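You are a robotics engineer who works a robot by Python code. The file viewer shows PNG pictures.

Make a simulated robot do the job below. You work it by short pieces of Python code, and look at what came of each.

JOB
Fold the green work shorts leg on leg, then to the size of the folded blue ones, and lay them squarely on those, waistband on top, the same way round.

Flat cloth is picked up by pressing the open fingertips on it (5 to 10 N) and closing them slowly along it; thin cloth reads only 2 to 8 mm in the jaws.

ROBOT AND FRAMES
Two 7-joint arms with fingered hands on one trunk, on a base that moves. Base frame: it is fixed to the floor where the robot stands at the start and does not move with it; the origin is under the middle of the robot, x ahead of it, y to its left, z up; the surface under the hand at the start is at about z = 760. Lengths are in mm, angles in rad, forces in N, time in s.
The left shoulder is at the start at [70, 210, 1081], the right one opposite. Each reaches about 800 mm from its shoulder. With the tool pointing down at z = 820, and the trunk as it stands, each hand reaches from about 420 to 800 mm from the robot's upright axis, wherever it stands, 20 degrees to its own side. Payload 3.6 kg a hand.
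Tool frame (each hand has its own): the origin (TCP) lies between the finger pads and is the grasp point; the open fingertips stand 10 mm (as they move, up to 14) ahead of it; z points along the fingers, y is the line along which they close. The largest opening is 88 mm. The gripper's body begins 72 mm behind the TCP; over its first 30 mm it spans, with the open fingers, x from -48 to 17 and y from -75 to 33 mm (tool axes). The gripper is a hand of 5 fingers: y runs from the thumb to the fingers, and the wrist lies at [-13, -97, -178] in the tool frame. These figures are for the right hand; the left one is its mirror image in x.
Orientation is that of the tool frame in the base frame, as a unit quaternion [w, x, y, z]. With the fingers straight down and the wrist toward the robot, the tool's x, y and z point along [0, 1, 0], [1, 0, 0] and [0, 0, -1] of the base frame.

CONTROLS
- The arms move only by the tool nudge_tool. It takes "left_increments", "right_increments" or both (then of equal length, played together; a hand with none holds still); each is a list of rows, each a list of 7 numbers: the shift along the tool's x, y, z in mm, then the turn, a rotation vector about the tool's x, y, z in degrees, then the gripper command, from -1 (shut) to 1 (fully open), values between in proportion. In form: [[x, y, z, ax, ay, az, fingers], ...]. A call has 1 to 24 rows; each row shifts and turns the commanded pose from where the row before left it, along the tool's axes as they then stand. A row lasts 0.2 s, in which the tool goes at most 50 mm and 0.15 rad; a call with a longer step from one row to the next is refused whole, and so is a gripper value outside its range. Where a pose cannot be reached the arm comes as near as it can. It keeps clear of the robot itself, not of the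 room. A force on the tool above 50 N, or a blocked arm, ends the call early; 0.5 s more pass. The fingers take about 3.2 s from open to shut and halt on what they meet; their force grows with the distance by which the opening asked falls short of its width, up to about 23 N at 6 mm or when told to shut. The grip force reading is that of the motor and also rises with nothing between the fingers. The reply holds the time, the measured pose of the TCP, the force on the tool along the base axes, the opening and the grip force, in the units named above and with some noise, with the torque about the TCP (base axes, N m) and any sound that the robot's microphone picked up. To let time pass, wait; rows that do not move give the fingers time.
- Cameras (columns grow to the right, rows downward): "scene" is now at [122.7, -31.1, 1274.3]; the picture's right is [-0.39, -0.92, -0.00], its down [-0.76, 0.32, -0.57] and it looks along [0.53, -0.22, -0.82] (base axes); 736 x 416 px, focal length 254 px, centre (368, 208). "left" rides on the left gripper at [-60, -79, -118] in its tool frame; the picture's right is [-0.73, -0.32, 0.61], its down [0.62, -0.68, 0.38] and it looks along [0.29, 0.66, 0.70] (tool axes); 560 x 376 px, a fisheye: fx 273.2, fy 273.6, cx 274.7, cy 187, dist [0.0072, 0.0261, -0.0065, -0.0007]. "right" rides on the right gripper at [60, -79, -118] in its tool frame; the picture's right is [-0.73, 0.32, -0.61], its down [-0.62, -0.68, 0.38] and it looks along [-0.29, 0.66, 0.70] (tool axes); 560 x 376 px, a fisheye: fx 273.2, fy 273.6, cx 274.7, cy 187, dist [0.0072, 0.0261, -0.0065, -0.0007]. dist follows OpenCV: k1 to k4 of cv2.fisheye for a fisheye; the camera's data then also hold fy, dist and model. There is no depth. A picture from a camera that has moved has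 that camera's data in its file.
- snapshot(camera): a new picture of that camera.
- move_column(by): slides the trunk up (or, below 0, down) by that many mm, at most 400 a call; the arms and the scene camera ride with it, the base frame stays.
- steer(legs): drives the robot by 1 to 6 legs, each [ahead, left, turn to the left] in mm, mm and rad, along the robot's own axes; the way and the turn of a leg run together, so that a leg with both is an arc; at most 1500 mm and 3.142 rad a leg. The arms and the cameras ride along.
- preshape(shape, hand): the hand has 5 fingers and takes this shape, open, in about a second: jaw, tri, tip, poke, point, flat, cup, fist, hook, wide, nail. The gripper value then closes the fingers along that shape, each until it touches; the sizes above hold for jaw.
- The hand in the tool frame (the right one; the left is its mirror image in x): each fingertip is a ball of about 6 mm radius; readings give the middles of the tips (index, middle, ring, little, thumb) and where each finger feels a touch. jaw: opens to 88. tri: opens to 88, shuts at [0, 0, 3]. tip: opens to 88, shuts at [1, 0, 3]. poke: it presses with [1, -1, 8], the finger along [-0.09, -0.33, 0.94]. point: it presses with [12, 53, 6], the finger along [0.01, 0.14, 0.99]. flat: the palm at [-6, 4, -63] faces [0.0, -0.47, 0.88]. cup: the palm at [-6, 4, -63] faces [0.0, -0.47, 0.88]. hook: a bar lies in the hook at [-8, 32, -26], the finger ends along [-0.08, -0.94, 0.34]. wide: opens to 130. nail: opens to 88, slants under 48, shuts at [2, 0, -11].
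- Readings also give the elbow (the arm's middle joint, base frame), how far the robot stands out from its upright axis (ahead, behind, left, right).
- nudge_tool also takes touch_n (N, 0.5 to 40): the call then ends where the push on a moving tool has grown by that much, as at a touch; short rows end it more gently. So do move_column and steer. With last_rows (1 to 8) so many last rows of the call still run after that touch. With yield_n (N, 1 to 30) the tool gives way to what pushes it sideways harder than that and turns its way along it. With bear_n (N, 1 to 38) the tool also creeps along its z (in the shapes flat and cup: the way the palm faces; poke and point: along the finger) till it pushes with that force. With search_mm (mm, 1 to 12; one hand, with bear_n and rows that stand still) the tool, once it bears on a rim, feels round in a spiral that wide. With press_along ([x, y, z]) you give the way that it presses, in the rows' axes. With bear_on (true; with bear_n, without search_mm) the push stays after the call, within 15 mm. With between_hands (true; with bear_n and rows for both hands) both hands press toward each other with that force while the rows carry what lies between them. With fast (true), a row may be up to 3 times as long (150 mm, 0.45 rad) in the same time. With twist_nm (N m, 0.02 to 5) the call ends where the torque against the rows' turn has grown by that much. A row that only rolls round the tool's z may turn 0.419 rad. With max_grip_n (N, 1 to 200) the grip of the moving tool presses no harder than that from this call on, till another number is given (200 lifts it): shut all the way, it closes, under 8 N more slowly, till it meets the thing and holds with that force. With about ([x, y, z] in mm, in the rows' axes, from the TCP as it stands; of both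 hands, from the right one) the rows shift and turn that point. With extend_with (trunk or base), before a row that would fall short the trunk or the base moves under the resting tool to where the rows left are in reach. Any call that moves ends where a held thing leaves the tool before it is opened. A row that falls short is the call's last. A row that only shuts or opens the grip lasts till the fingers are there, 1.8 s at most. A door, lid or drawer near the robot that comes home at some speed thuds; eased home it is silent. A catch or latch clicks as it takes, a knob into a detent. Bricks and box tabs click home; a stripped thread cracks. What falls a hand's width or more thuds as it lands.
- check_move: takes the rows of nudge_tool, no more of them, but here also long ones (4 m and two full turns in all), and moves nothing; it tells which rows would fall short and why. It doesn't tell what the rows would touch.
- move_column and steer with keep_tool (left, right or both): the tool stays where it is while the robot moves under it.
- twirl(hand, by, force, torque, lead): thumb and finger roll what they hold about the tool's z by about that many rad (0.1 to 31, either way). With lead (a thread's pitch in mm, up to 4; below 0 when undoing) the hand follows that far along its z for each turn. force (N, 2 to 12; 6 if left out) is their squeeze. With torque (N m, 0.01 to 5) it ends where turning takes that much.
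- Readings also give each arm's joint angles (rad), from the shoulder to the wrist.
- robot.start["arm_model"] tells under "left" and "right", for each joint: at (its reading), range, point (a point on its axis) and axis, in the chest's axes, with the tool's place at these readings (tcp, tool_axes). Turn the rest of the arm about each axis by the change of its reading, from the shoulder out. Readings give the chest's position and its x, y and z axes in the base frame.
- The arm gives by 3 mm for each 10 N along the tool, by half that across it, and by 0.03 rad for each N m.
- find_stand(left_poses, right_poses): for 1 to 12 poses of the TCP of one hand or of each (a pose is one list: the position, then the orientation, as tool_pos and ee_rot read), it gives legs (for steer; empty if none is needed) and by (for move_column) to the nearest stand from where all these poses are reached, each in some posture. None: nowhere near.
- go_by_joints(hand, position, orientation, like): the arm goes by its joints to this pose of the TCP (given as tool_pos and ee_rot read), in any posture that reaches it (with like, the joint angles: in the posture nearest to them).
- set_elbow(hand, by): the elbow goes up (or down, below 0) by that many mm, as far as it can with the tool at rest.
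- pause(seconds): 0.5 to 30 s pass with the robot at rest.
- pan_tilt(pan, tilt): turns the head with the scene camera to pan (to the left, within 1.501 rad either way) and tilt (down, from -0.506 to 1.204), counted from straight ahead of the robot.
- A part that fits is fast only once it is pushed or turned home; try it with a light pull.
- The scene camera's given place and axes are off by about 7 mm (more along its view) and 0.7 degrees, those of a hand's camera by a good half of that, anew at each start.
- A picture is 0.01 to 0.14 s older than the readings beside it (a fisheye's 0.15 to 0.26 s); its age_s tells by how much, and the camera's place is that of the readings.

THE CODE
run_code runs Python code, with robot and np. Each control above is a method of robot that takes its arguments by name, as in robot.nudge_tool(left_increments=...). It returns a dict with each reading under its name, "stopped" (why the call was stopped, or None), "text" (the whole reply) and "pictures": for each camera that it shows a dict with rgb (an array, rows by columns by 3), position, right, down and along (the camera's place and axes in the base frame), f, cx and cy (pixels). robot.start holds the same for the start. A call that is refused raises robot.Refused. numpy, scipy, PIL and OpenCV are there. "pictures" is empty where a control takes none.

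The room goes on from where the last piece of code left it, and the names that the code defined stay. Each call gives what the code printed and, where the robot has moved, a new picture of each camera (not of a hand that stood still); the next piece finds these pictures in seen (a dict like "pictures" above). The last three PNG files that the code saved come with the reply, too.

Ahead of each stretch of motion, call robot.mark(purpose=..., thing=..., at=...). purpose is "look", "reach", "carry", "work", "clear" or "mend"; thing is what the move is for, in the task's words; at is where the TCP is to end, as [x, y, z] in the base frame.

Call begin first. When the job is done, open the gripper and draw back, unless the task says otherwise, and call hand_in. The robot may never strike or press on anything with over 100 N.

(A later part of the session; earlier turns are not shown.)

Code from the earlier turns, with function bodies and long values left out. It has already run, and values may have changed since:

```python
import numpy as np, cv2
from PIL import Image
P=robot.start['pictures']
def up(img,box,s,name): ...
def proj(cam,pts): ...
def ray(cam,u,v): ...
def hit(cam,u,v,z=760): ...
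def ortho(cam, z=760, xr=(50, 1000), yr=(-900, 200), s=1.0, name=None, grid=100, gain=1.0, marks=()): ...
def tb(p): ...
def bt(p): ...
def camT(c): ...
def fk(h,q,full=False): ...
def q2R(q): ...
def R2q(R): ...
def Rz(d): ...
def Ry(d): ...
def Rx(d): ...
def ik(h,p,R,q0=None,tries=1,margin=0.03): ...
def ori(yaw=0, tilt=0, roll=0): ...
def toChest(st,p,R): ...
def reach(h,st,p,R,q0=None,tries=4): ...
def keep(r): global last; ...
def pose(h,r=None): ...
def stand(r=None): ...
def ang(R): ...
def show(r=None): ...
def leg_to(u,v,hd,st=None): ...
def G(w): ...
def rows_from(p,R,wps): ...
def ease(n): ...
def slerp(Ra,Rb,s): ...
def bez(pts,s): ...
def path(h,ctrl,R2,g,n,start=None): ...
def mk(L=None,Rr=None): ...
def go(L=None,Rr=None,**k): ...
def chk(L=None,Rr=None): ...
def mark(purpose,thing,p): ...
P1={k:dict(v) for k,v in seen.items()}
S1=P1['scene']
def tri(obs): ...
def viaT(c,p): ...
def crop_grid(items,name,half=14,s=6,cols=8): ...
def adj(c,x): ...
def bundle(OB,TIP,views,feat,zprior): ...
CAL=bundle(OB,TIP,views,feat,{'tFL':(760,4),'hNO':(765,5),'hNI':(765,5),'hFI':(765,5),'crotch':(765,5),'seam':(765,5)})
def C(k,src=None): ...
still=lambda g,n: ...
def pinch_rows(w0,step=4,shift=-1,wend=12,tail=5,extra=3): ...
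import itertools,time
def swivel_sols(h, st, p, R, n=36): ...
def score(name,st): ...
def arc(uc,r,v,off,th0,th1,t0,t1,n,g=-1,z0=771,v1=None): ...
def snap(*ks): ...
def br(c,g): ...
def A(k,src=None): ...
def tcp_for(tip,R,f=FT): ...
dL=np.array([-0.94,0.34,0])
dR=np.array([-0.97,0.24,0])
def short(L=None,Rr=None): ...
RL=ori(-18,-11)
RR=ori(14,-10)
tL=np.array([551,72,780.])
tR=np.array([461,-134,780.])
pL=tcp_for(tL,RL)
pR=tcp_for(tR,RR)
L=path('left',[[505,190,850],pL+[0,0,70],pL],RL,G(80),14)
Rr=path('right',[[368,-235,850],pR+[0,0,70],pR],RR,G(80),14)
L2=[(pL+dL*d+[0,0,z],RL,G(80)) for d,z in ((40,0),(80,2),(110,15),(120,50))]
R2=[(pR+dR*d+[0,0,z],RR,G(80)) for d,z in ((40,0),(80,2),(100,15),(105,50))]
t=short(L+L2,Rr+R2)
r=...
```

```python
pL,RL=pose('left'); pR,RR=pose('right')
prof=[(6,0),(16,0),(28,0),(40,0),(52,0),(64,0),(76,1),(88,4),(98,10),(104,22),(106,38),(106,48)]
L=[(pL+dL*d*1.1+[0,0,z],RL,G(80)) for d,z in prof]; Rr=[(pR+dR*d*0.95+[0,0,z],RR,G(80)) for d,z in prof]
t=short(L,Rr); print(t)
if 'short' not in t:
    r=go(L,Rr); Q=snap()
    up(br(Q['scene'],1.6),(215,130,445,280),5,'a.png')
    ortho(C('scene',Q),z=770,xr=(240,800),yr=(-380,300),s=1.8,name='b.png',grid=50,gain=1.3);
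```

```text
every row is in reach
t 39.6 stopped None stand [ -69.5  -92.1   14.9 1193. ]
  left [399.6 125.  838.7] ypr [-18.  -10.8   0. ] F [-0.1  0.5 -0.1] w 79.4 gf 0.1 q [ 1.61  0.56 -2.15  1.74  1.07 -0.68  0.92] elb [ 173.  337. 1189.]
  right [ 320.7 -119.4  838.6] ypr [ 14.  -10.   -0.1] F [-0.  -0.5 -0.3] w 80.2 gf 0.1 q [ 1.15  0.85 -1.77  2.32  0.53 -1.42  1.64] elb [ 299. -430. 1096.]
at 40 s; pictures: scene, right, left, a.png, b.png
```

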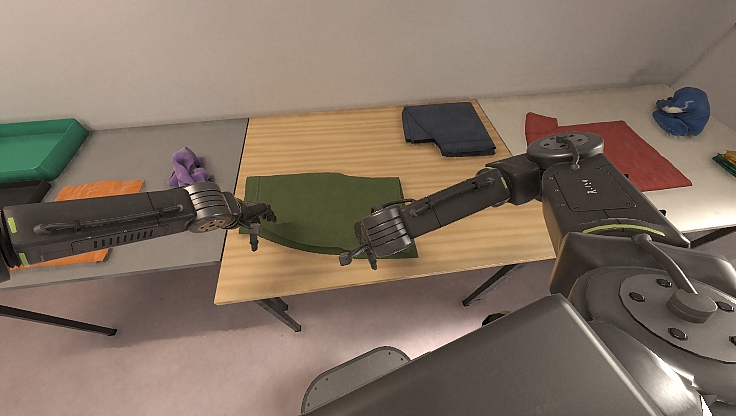

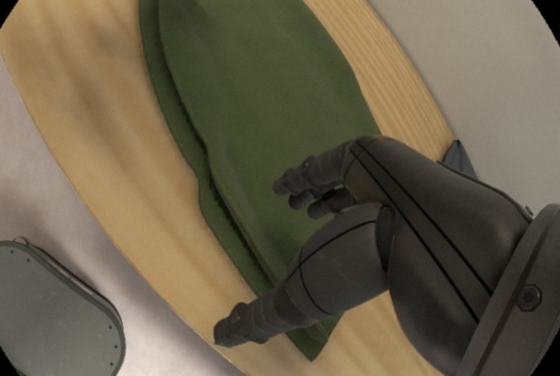

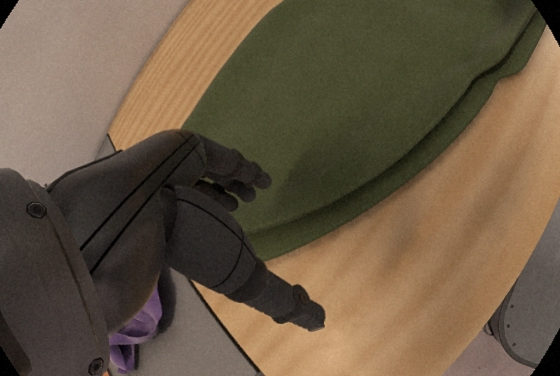

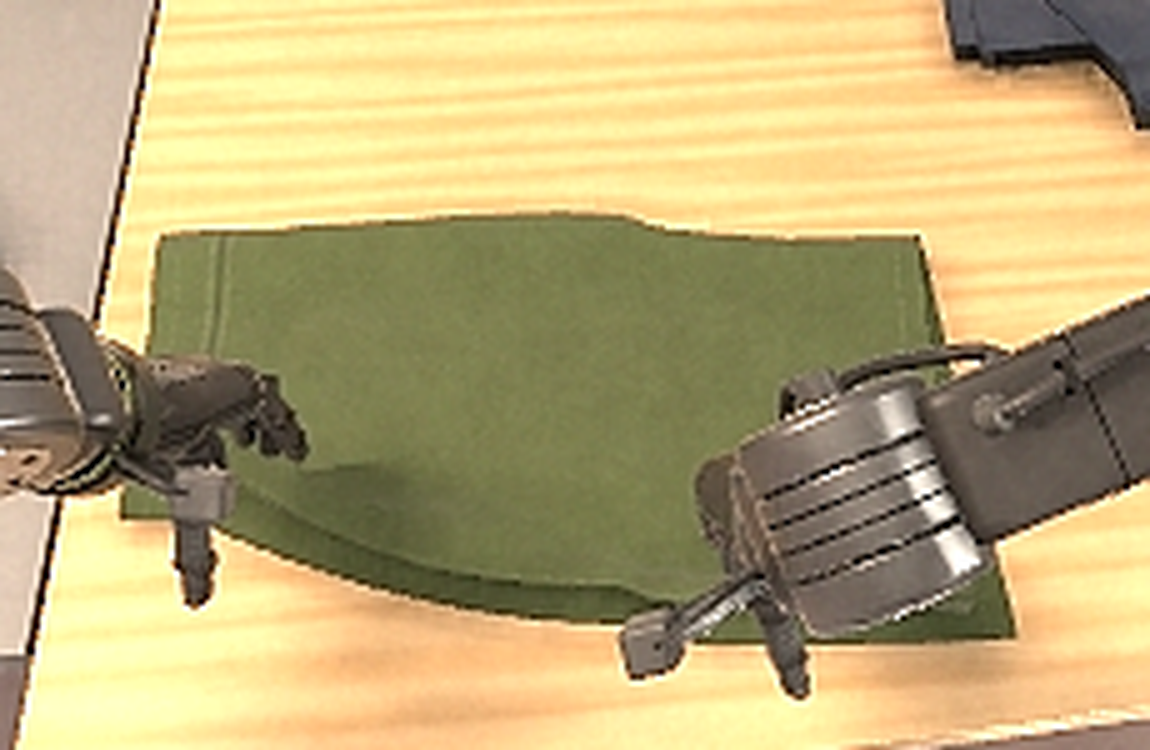

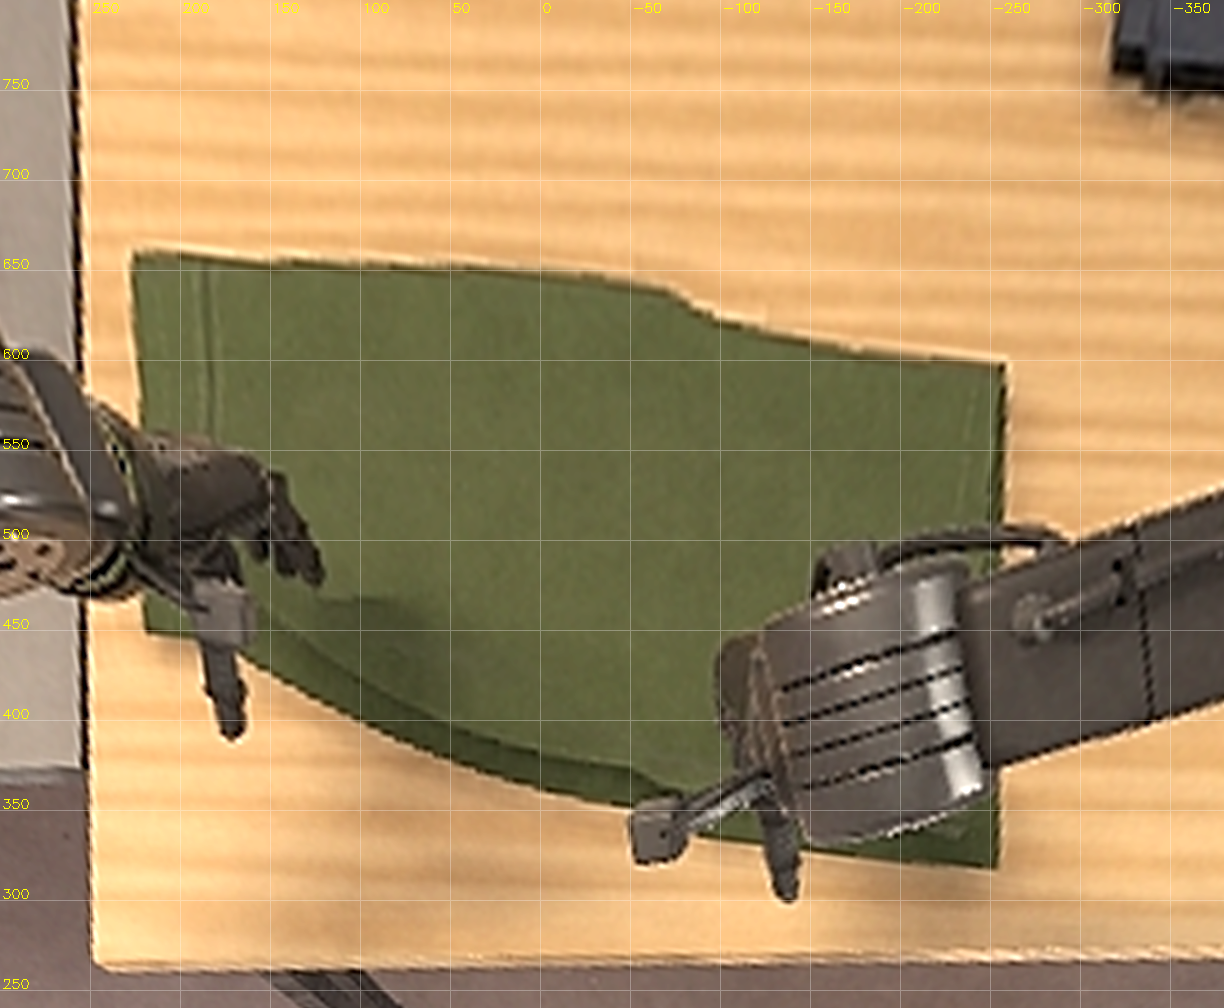

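```python
P5={k:dict(v) for k,v in seen.items()}
ims=[ortho(C(k),z=770,xr=(280,700),yr=(-300,260),s=1.25,grid=50,gain=g) for k,g in (('left',2.3),('right',1.8))]
Image.fromarray(np.hstack(ims)).save('a.png')
for z in (200,):
    ims=[ortho(C(k),z=z,xr=(-300,500),yr=(-750,350),s=0.6,grid=100,gain=g) for k,g in (('left',2.0),('right',1.6),('scene',1.5))]
    Image.fromarray(np.vstack([np.hstack(ims[:2]),np.hstack([ims[2],ortho(C('scene'),z=0,xr=(-300,500),yr=(-750,350),s=0.6,grid=100,gain=1.5)])])).save('b.png')
print(stand())
```

```text
(np.float64(-69.47905398223841), np.float64(-92.13175922413073), np.float64(14.882872694534782), 1193.0)
at 40 s; pictures: a.png, b.png
```

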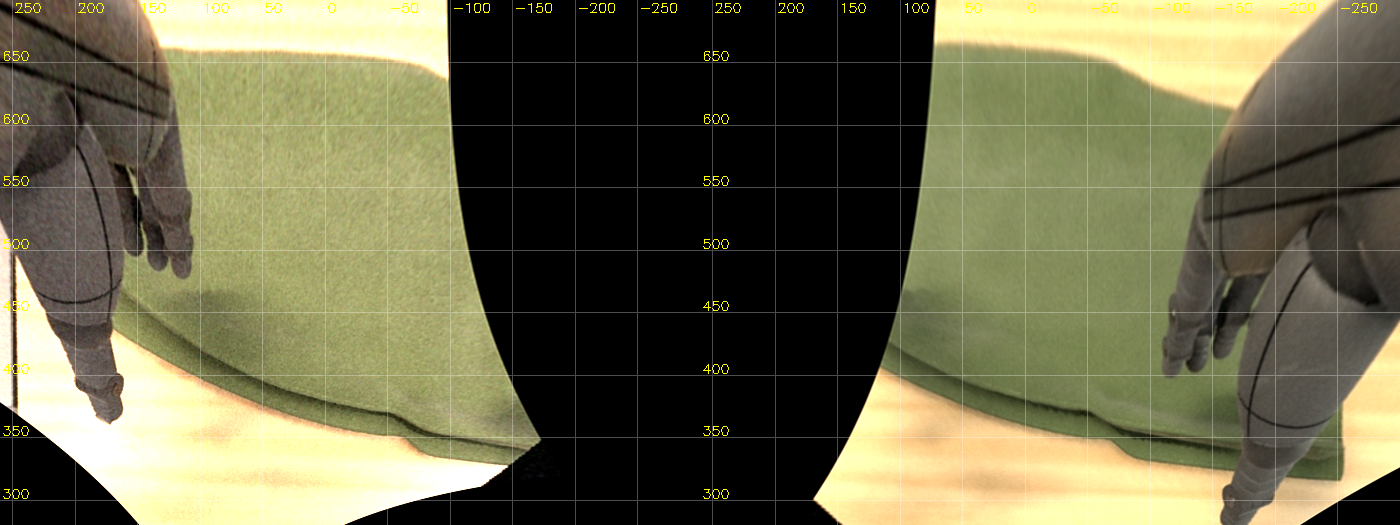

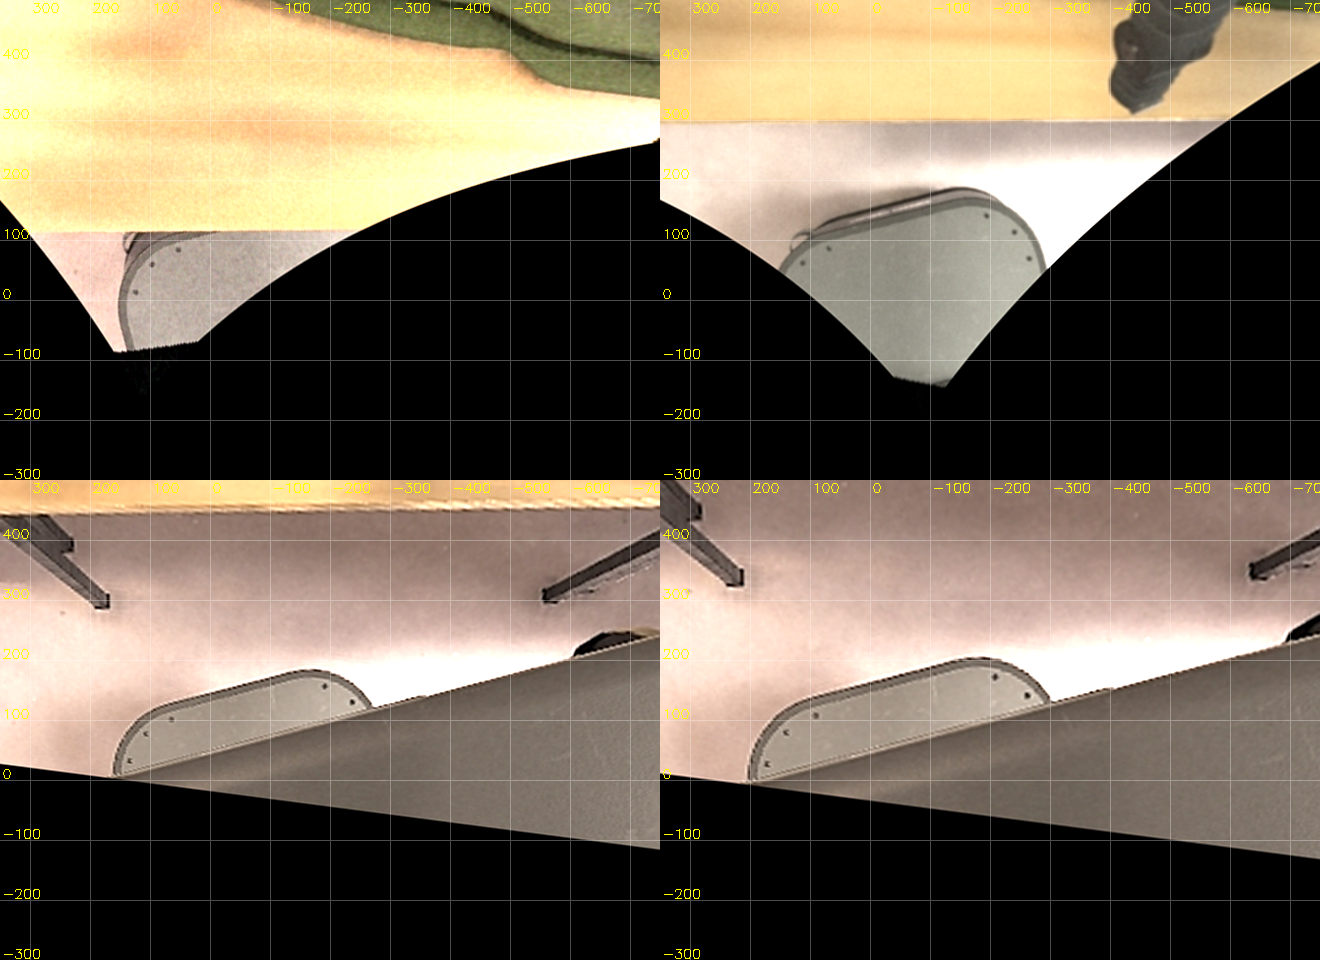

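```python
cs={'S0':adj(P['scene'],CAL['scene']),'S1':adj(S1,CAL['scene']),'S5':adj(P5['scene'],CAL['scene']),'R1':adj(P1['right'],CAL['right']),'R0':adj(P['right'],CAL['right']),'L1':adj(P1['left'],CAL['left'])}
ims=[ortho(camT(c),z=782,xr=(610,990),yr=(-670,-280),s=1.3,grid=50,gain=2.0) for k,c in cs.items()]
Image.fromarray(np.vstack([np.hstack(ims[:3]),np.hstack(ims[3:])])).save('a.png')
```

```text
at 40 s; pictures: a.png
```

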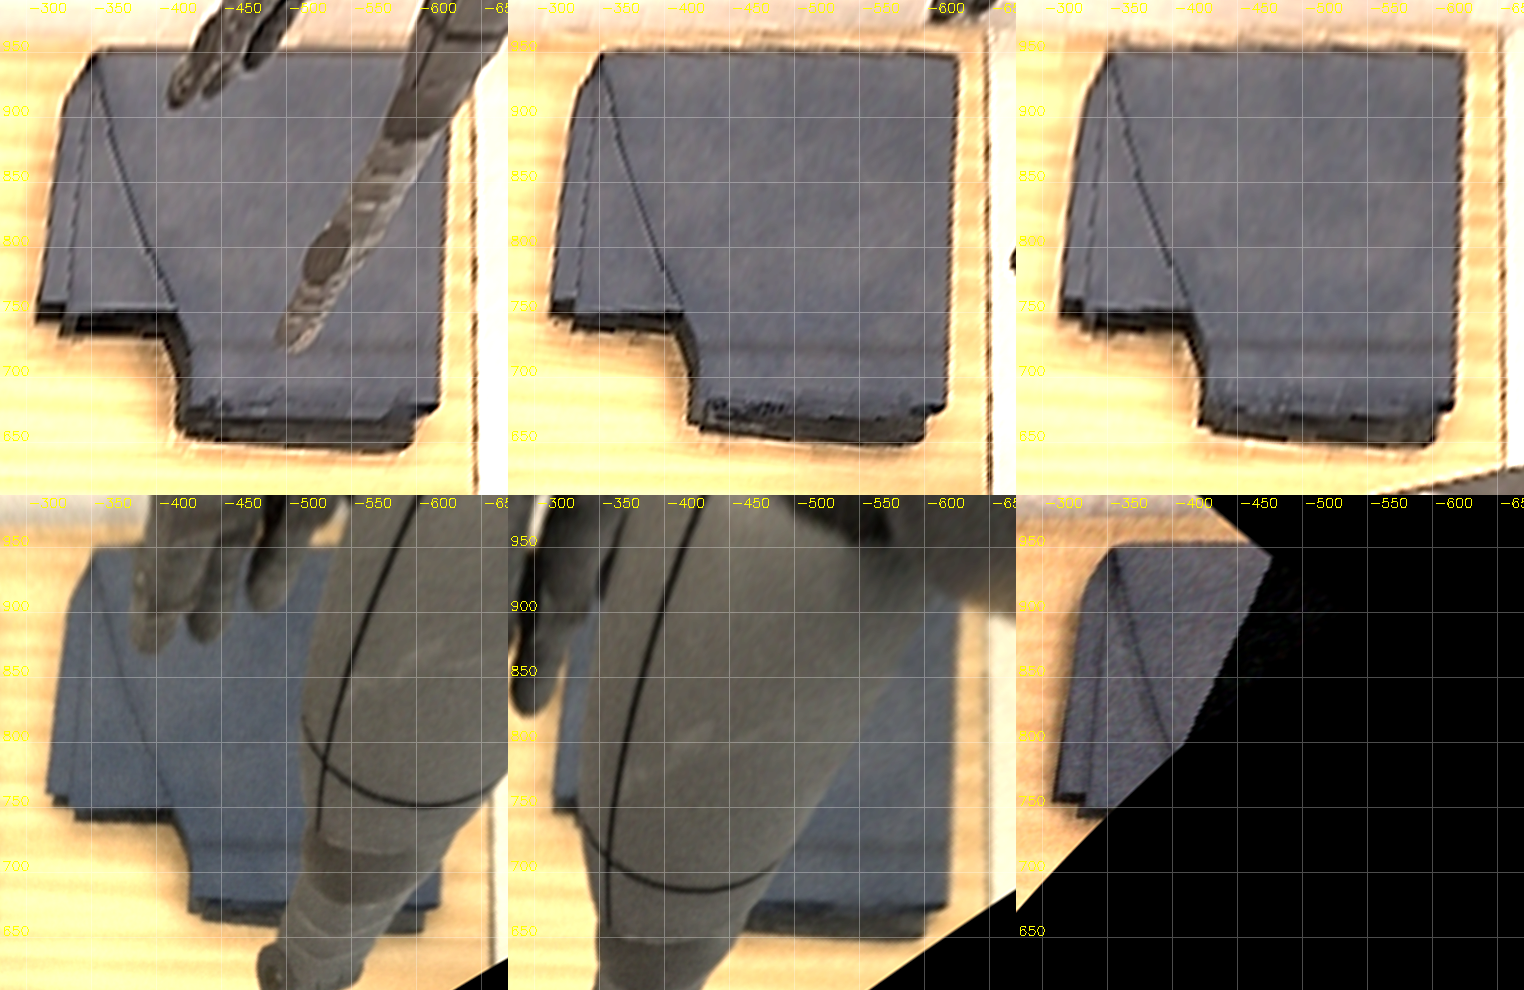

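```python
def base_clear(st):
    out=[]
    for leg in ((337,228),(337,-642)):
        d=Rz(st[2]).T@np.array([leg[0]-st[0],leg[1]-st[1],0]); q=np.abs(d[:2])-np.array([255-100,235-100])
        out.append(np.linalg.norm(np.maximum(q,0))+min(max(q),0)-100-18)
    return min(out)
sets={'s2start':[('left',[612,195,772],ori(-90)),('right',[484,195,772],ori(90))],
 's2top':[('left',[612,-50,985],Rx(15)@ori(-90)),('right',[484,-50,985],Rx(15)@ori(90))],
 's2end':[('left',[612,-305,795],Rx(33)@ori(-90)),('right',[484,-305,795],Rx(33)@ori(90))],
 's3start':[('left',[385,-100,775],ori(85)),('right',[600,-100,775],ori(90))],
 's3up':[('left',[385,-230,1060],ori(85)),('right',[600,-230,1060],ori(90))],
 's3hang':[('left',[660,-370,1070],ori(-5)),('right',[660,-585,1070],ori(0))],
 's3end':[('left',[920,-370,805],ori(-5)),('right',[920,-585,805],ori(0))]}
print((Rx(33)@ori(90))[:,2])
grid=[s for s in itertools.product([0,60,120,180,240],[-480,-400,-340,-280,-220,-160,-100,-40,20],[-15,0,15,30,45],[1081,1190,1300]) if base_clear(s)>30]
print(len(grid))
res={n:{s:round(float(score(n,s)),2) for s in grid} for n in sets}
for n in sets: print(n,sorted([(m,s) for s,m in res[n].items()],reverse=True)[:6])
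for grp in (('s2start','s2top'),('s2start','s2top','s2end'),('s2top','s2end'),('s2end','s3start'),('s3start','s3up'),('s3hang','s3end')):
    print(grp,sorted([(min(res[a][s] for a in grp),s) for s in grid],reverse=True)[:6])
```

```text
[ 0.          0.54463904 -0.83867057]
498
s2start [(0.35, (240, -160, 30, 1081)), (0.34, (240, -160, 30, 1190)), (0.32, (180, -100, 30, 1081)), (0.32, (120, -100, 15, 1081)), (0.31, (180, -100, 15, 1081)), (0.3, (180, -100, 30, 1190))]
s2top [(0.86, (240, -40, -15, 1190)), (0.85, (240, -40, -15, 1300)), (0.84, (180, -40, -15, 1190)), (0.83, (180, -40, -15, 1300)), (0.81, (240, -100, 0, 1300)), (0.77, (180, -100, 0, 1300))]
s2end [(0.67, (120, -340, -15, 1190)), (0.62, (240, -280, -15, 1190)), (0.62, (180, -280, -15, 1081)), (0.62, (120, -340, -15, 1081)), (0.61, (60, -340, -15, 1081)), (0.59, (240, -280, -15, 1300))]
s3start [(0.31, (120, -400, 30, 1081)), (0.3, (120, -340, 15, 1081)), (0.29, (180, -400, 30, 1081)), (0.29, (120, -280, 0, 1081)), (0.29, (60, -340, 15, 1081)), (0.28, (60, -400, 30, 1081))]
s3up [(0.22, (120, -280, -15, 1300)), (0.21, (120, -400, 15, 1300)), (0.21, (60, -400, 0, 1300)), (0.21, (60, -400, 0, 1190)), (0.2, (120, -340, 0, 1300)), (0.19, (180, -280, -15, 1300))]
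s3hang [(0.63, (60, -340, -15, 1300)), (0.63, (0, -480, 0, 1300)), (0.62, (0, -480, 0, 1190)), (0.61, (120, -340, -15, 1190)), (0.6, (60, -340, -15, 1190)), (0.6, (60, -400, -15, 1300))]
s3end [(0.32, (240, -340, 0, 1081)), (0.2, (240, -280, -15, 1081)), (-1.95, (240, -280, 0, 1081)), (-1.98, (240, -340, 0, 1190)), (-2.01, (240, -220, -15, 1081)), (-2.16, (240, -280, -15, 1190))]
('s2start', 's2top') [(0.31, (180, -100, 15, 1081)), (0.29, (180, -100, 15, 1190)), (0.28, (120, -100, 15, 1190)), (0.25, (120, -100, 15, 1081)), (0.18, (240, -100, 15, 1300)), (0.17, (180, -100, 15, 1300))]
('s2start', 's2top', 's2end') [(-0.02, (240, -40, -15, 1190)), (-0.04, (240, -40, -15, 1081)), (-0.05, (180, -40, -15, 1081)), (-0.08, (240, -100, 0, 1081)), (-0.09, (240, -280, 30, 1081)), (-0.12, (180, -220, 15, 1081))]
('s2top', 's2end') [(0.37, (240, -160, -15, 1190)), (0.37, (180, -160, -15, 1190)), (0.37, (180, -160, -15, 1081)), (0.36, (240, -160, -15, 1081)), (0.36, (240, -280, 0, 1300)), (0.36, (180, -280, 0, 1190))]
('s2end', 's3start') [(0.29, (120, -280, 0, 1081)), (0.26, (120, -400, 15, 1081)), (0.23, (180, -340, 15, 1081)), (0.22, (180, -280, 0, 1190)), (0.2, (240, -340, 15, 1300)), (0.2, (180, -220, -15, 1081))]
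('s3start', 's3up') [(0.14, (120, -400, 30, 1190)), (0.07, (60, -400, 30, 1190)), (0.07, (60, -480, 45, 1190)), (0.06, (240, -280, -15, 1190)), (0.06, (180, -280, 0, 1300)), (0.04, (180, -340, 15, 1300))]
('s3hang', 's3end') [(0.32, (240, -340, 0, 1081)), (0.2, (240, -280, -15, 1081)), (-1.95, (240, -280, 0, 1081)), (-1.98, (240, -340, 0, 1190)), (-2.01, (240, -220, -15, 1081)), (-2.16, (240, -280, -15, 1190))]
at 40 s; pictures: none, as the robot has not moved
```

```python
sets={'s2start':[('left',[484,195,772],ori(-90)),('right',[612,195,772],ori(90))],
 's2top1':[('left',[484,30,975],Rx(10)@ori(-90)),('right',[612,30,975],Rx(10)@ori(90))],
 's2top2':[('left',[484,-150,975],Rx(10)@ori(-90)),('right',[612,-150,975],Rx(10)@ori(90))],
 's2end':[('left',[484,-305,795],Rx(27)@ori(-90)),('right',[612,-305,795],Rx(27)@ori(90))],
 's2rake':[('left',[484,-380,800],Rx(-10)@ori(-90)),('right',[612,-380,800],Rx(-10)@ori(90))],
 's3start':[('left',[385,-100,775],ori(70)),('right',[595,-100,775],ori(90))]}
grid=[s for s in itertools.product([60,120,180],[-400,-340,-280,-220,-160,-100,-40],[-15,0,15,30,45],[1081,1190,1300]) if base_clear(s)>30]
res={n:{s:round(float(score(n,s)),2) for s in grid} for n in sets}
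for grp in (('s2start',),('s2start','s2top1'),('s2top2','s2end','s2rake'),('s2top2','s2end','s2rake','s3start'),('s3start',)):
    print(grp,sorted([(min(res[a][s] for a in grp),s) for s in grid],reverse=True)[:10])
```

```text
('s2start',) [(0.65, (180, -100, 30, 1081)), (0.63, (180, -100, 30, 1190)), (0.63, (120, -40, 30, 1190)), (0.61, (120, -40, 30, 1081)), (0.55, (120, -100, 30, 1190)), (0.52, (120, -40, 30, 1300)), (0.52, (120, -100, 30, 1081)), (0.5, (180, -160, 30, 1081)), (0.47, (180, -100, 45, 1081)), (0.47, (60, -40, 30, 1081))]
('s2start', 's2top1') [(0.6, (180, -100, 30, 1190)), (0.55, (180, -100, 30, 1081)), (0.5, (180, -160, 30, 1081)), (0.5, (120, -100, 30, 1190)), (0.45, (180, -100, 30, 1300)), (0.44, (120, -100, 30, 1081)), (0.41, (180, -160, 30, 1190)), (0.41, (120, -40, 30, 1300)), (0.41, (120, -40, 30, 1190)), (0.39, (120, -40, 30, 1081))]
('s2top2', 's2end', 's2rake') [(0.51, (120, -400, 15, 1300)), (0.51, (120, -400, 15, 1190)), (0.49, (120, -280, 0, 1190)), (0.48, (180, -280, 0, 1300)), (0.47, (180, -280, 0, 1190)), (0.47, (120, -280, 0, 1081)), (0.47, (60, -400, 15, 1190)), (0.44, (180, -220, -15, 1081)), (0.44, (180, -280, 0, 1081)), (0.43, (180, -340, 0, 1190))]
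('s2top2', 's2end', 's2rake', 's3start') [(0.3, (60, -340, 15, 1081)), (0.29, (120, -400, 30, 1081)), (0.28, (120, -340, 15, 1081)), (0.27, (120, -280, 0, 1081)), (0.27, (120, -400, 30, 1190)), (0.27, (120, -400, 15, 1081)), (0.26, (180, -400, 30, 1081)), (0.25, (180, -400, 30, 1300)), (0.25, (120, -340, 15, 1190)), (0.24, (180, -400, 30, 1190))]
('s3start',) [(0.33, (120, -400, 30, 1081)), (0.33, (60, -400, 30, 1081)), (0.31, (60, -340, 15, 1081)), (0.28, (120, -340, 15, 1081)), (0.27, (120, -280, 0, 1081)), (0.27, (120, -400, 30, 1190)), (0.27, (120, -400, 15, 1081)), (0.26, (180, -400, 30, 1081)), (0.25, (180, -400, 30, 1300)), (0.25, (120, -340, 15, 1190))]
at 40 s; pictures: none, as the robot has not moved
```

```python
mark('reach','green work shorts, waistband',[612,199,775])
print(base_clear((135,-90,27,0)))
keep(robot.steer(legs=[leg_to(135,-90,27)])); show()
pl=pose('left')[0]; pr=pose('right')[0]
L=path('left',[[490,215,870],[484,199,845]],ori(-90),G(50),16); Rr=path('right',[[600,20,880],[612,199,845]],ori(90),G(50),16)
ext=lambda u,y:[([u,199,772],ori(y),0),([u,170,772],ori(y),-1),([u,120,900],Rx(5)@ori(y),-1),([u,0,980],Rx(10)@ori(y),-1),([u,-60,990],Rx(12)@ori(y),-1)]
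print(short(L+ext(484,-90),Rr+ext(612,90)))
```

```text
60.57102138919825
t 41.8 stopped None stand [ 137.2  -85.9   26.9 1193. ]
  left [549.6 220.5 838.1] ypr [ -5.8 -10.9   0.1] F [-0.5  0.1 -0.4] w 79.4 gf 0.1 q [ 1.61  0.56 -2.15  1.74  1.08 -0.68  0.92] elb [ 282.  380. 1189.]
  right [524.2 -34.9 838.1] ypr [ 26.2 -10.1  -0.1] F [-0.1 -0.8 -0.2] w 80.2 gf 0.1 q [ 1.15  0.85 -1.77  2.32  0.53 -1.42  1.64] elb [ 568. -343. 1096.]
every row is in reach
at 42 s; pictures: scene, right, left
```

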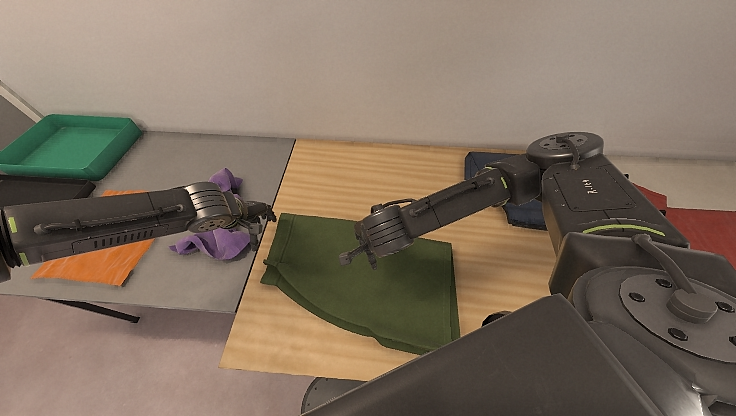

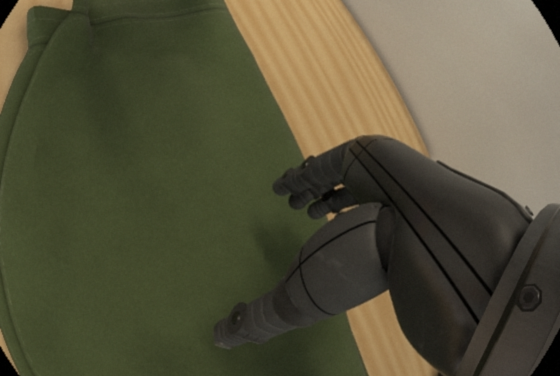

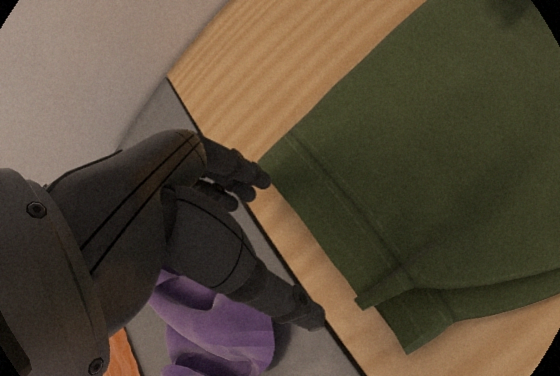

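```python
P6={k:dict(v) for k,v in seen.items()}
up(br(seen['left'],2.4),(310,230,510,376),6,'a.png')
up(br(seen['scene'],1.7),(245,200,345,310),8,'b.png')
up(br(seen['right'],1.9),(0,0,260,120),5,'c.png')
print('corner',tri([(A('scene'),(263.3,261.5)),(A('left'),(355,300))]))
print('low corner',tri([(A('scene'),(260,282)),(A('left'),(406,353))]))
print('far corner',tri([(A('scene'),(280,212.5)),(A('left'),(257,163))]))
```

```text
corner (array([502.6, 226.9, 771.8]), [array([ 0.5, -0.1]), array([-0.7,  1.4])])
low corner (array([450.1, 219.9, 770.3]), [array([-0.,  0.]), array([ 0.1, -0.1])])
far corner (array([643.4, 219.8, 786.1]), [array([0.3, 0.4]), array([-1.5, -0.1])])
at 42 s; pictures: a.png, b.png, c.png
```

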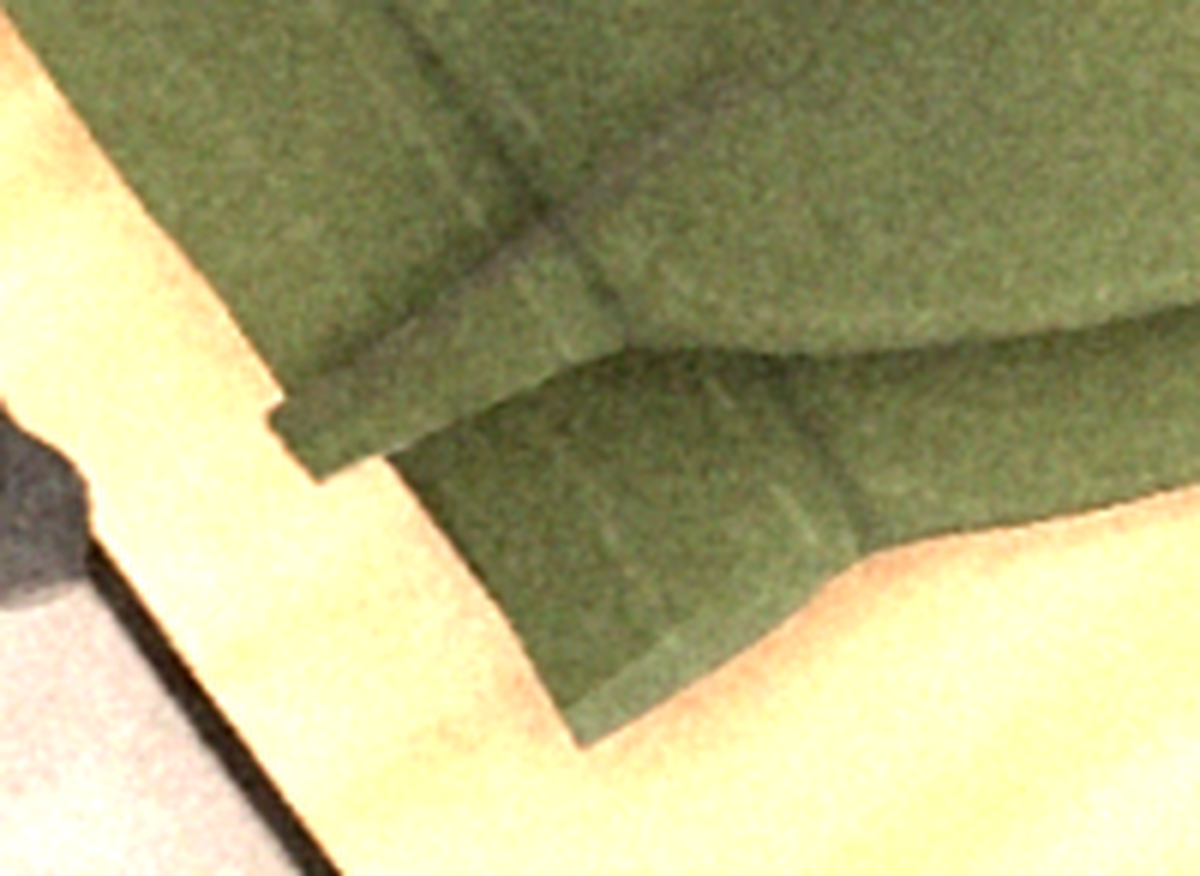

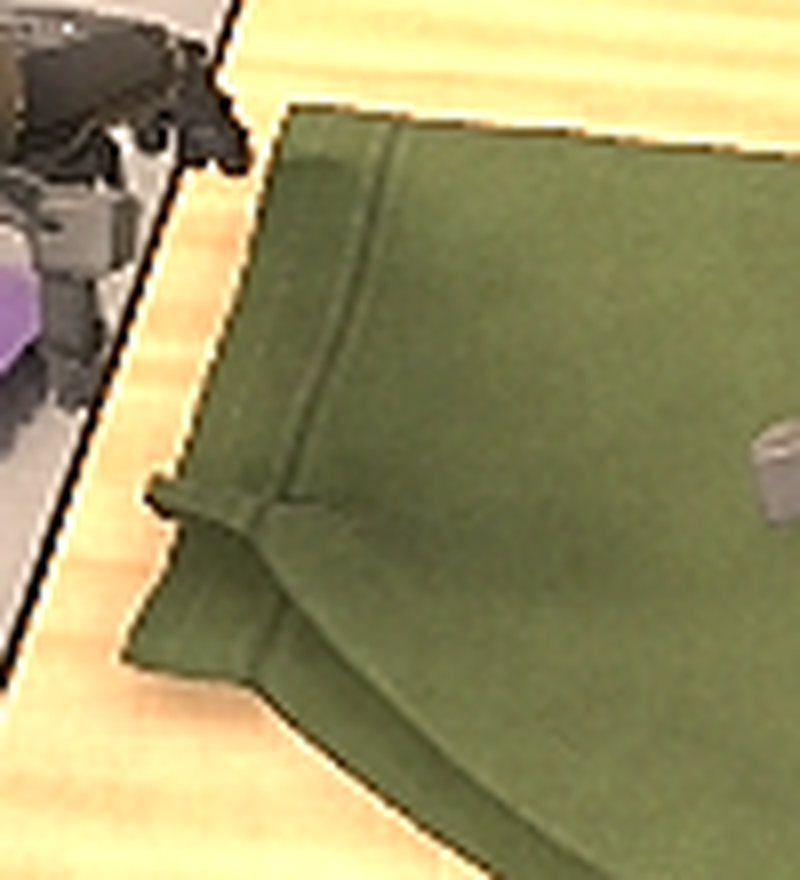

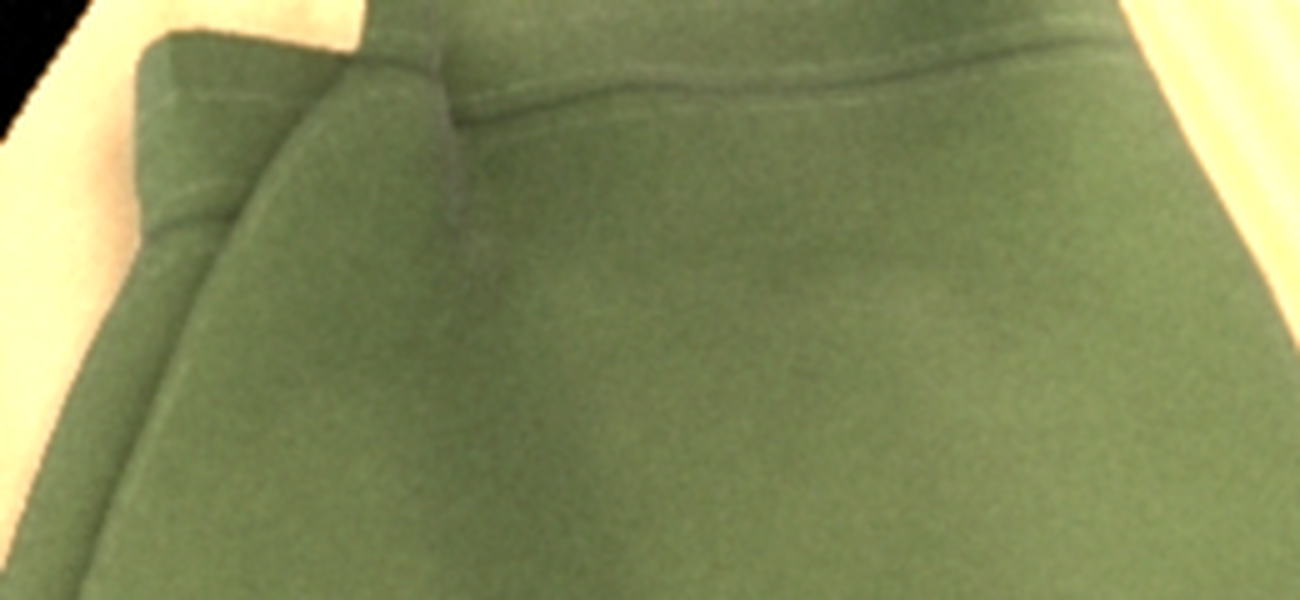

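```python
RLg=ori(-90); RRg=ori(90)
L=path('left',[[560,229,860],[548,229,815],[530,229,789]],RLg,G(50),12)
L+=[(np.array(p,float),RLg,G(50)) for p in ([515,229,788],[499,229,787],[483,229,785],[468,229,783],[456,229,783],[452,227,792],[458,219,808],[470,207,822],[480,200,829],[484,199,830])]
Rr=path('right',[[560,-10,860],[620,60,870],[612,199,830]],RRg,G(50),22)
t=short(L,Rr); print(t)
if 'short' not in t:
    r=go(L,Rr); Q=snap()
    Image.fromarray(np.hstack([br(Q['left'],2.2),br(Q['right'],1.8)])).resize((1680,564)).save('a.png')
    ims=[ortho(C(k,Q),z=772,xr=(400,700),yr=(40,300),s=2,grid=20,gain=g) for k,g in (('scene',1.5),('left',2.3),('right',1.8))]
    Image.fromarray(np.hstack(ims)).save('b.png')
```

```text
every row is in reach
Traceback (most recent call last):
  File "code37", line 8, in <module>
    r=go(L,Rr); Q=snap()
  File "code7", line 50, in go
    r=keep(robot.nudge_tool(**mk(L,Rr),**k)); show(r); return r
           ~~~~~~~~~~~~~~~~^^^^^^^^^^^^^^^^
Refused: row 6 steps farther than a row can; nothing moved
at 42 s; pictures: scene
```

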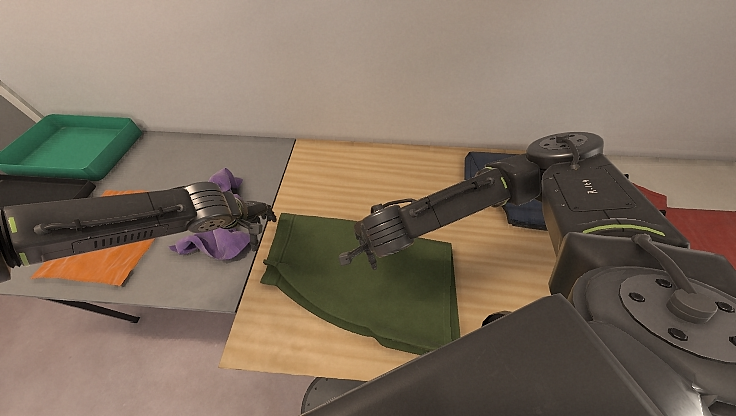

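```python
def maxstep(L=None,Rr=None):
    out=[]
    for rows in mk(L,Rr).values():
        a=np.array(rows); out.append((len(a),round(float(np.linalg.norm(a[:,:3],axis=1).max()),1),round(float(np.radians(np.linalg.norm(a[:,3:6],axis=1)).max()),3)))
    return out
L=path('left',[[560,229,860],[548,229,815],[530,229,789]],RLg,G(50),14)
L+=[(np.array(p,float),RLg,G(50)) for p in ([515,229,788],[499,229,787],[483,229,785],[468,229,783],[456,229,783],[452,227,792],[458,219,808],[470,207,822],[480,200,829],[484,199,830])]
Rr=path('right',[[560,-10,860],[620,60,870],[612,199,830]],RRg,G(50),24)
t=short(L,Rr); print(t,maxstep(L,Rr))
if 'short' not in t:
    r=go(L,Rr); Q=snap()
    Image.fromarray(np.hstack([br(Q['left'],2.2),br(Q['right'],1.8)])).resize((1680,564)).save('a.png')
    ims=[ortho(C(k,Q),z=772,xr=(400,700),yr=(40,300),s=2,grid=20,gain=g) for k,g in (('scene',1.5),('left',2.3),('right',1.8))]
    Image.fromarray(np.hstack(ims)).save('b.png')
```

```text
every row is in reach [(24, 22.0, 0.134), (24, 15.5, 0.06)]
t 47.7 stopped None stand [ 137.3  -86.    26.9 1193.2]
  left [483.  199.1 830.7] ypr [-89.9  -0.    0. ] F [ 0.   0.8 -0.1] w 49.8 gf 0.0 q [ 1.32  0.69 -1.8   1.59  2.05 -0.98 -1.42] elb [ 242.  395. 1123.]
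  right [611.  198.8 830.4] ypr [90.3  0.1  0.1] F [ 0.2 -0.2 -0.2] w 49.8 gf 0.0 q [ 1.34  0.3  -1.82  1.3   1.48 -0.56 -0.08] elb [ 581. -169. 1117.]
at 48 s; pictures: scene, right, left, a.png, b.png
```

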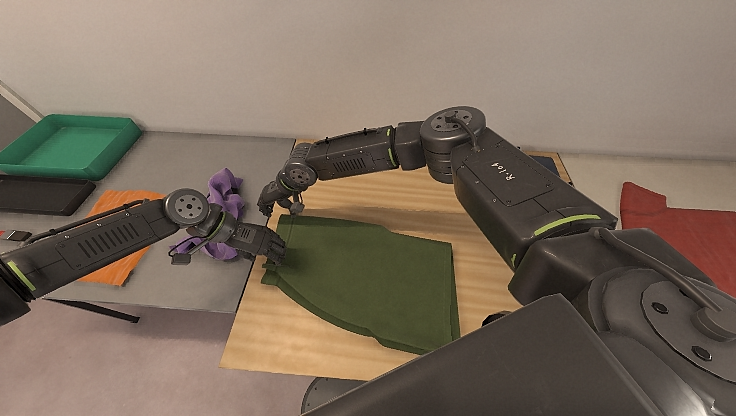

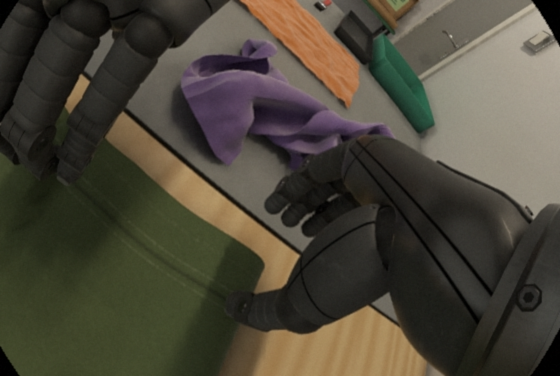

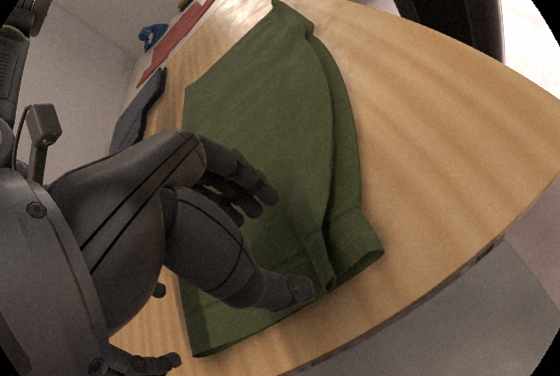

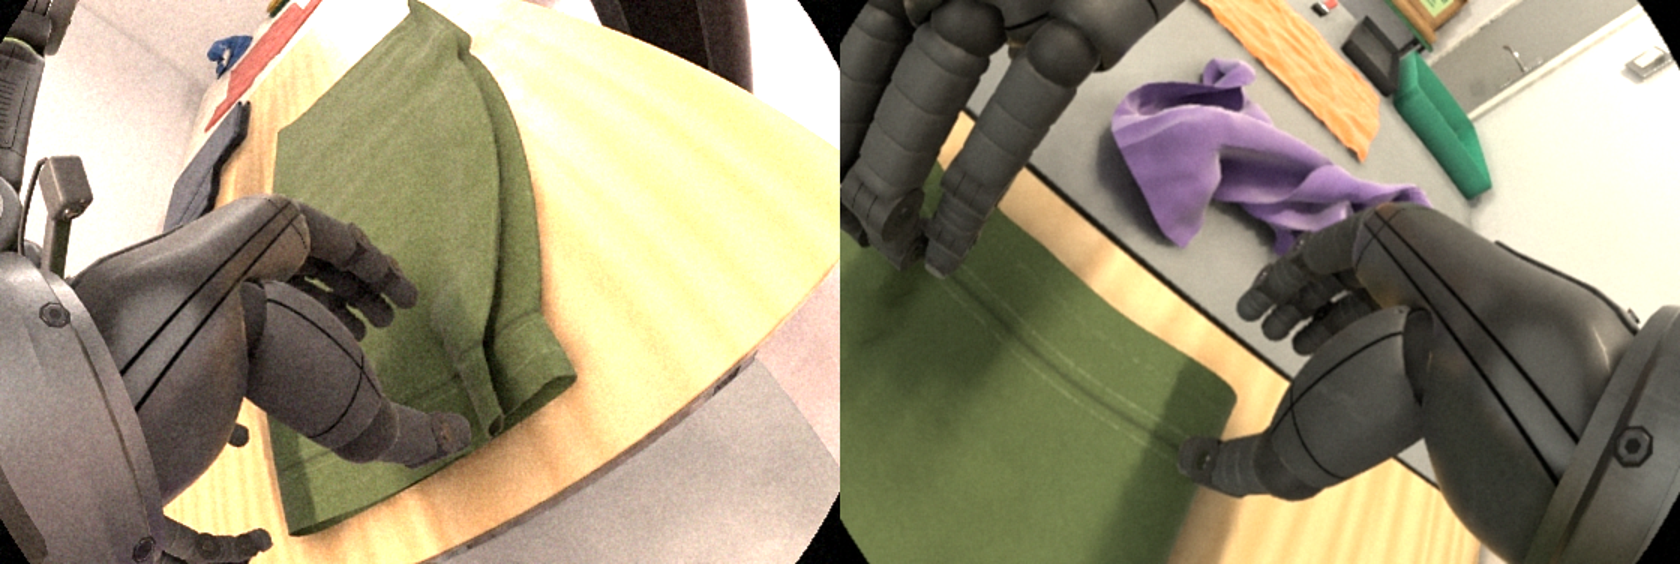

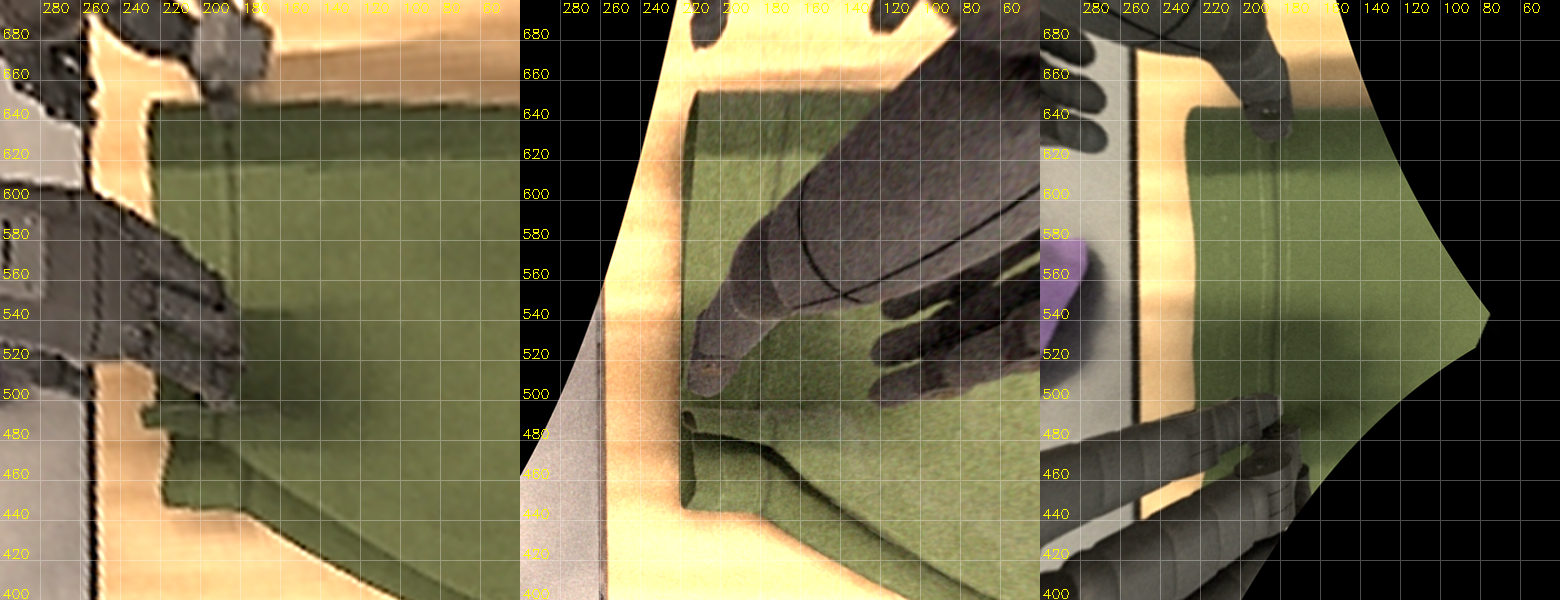

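```python
P7={k:dict(v) for k,v in seen.items()}
up(br(seen['left'],2.6),(270,190,400,330),8,'a.png')
up(br(seen['scene'],1.8),(245,200,325,300),9,'b.png')
up(br(seen['left'],2.6),(360,0,560,130),5,'c.png')
print('top corner',tri([(A('scene'),(262.3,265.5)),(A('left'),(331,286))]))
for uv in ((499,10),(502,55),(402,10),(470,40)): print(uv,bt(A('left')['position']).round(),bt(ray(A('left'),*uv)).round(3))
```

```text
top corner (array([486. , 221.7, 784.4]), [array([-0. ,  0.2]), array([-0.6,  0.3])])
(499, 10) [424. 278. 946.] [-0.664 -0.49  -0.565]
(502, 55) [424. 278. 946.] [-0.593 -0.441 -0.674]
(402, 10) [424. 278. 946.] [-0.459 -0.724 -0.515]
(470, 40) [424. 278. 946.] [-0.554 -0.539 -0.635]
at 48 s; pictures: a.png, b.png, c.png
```

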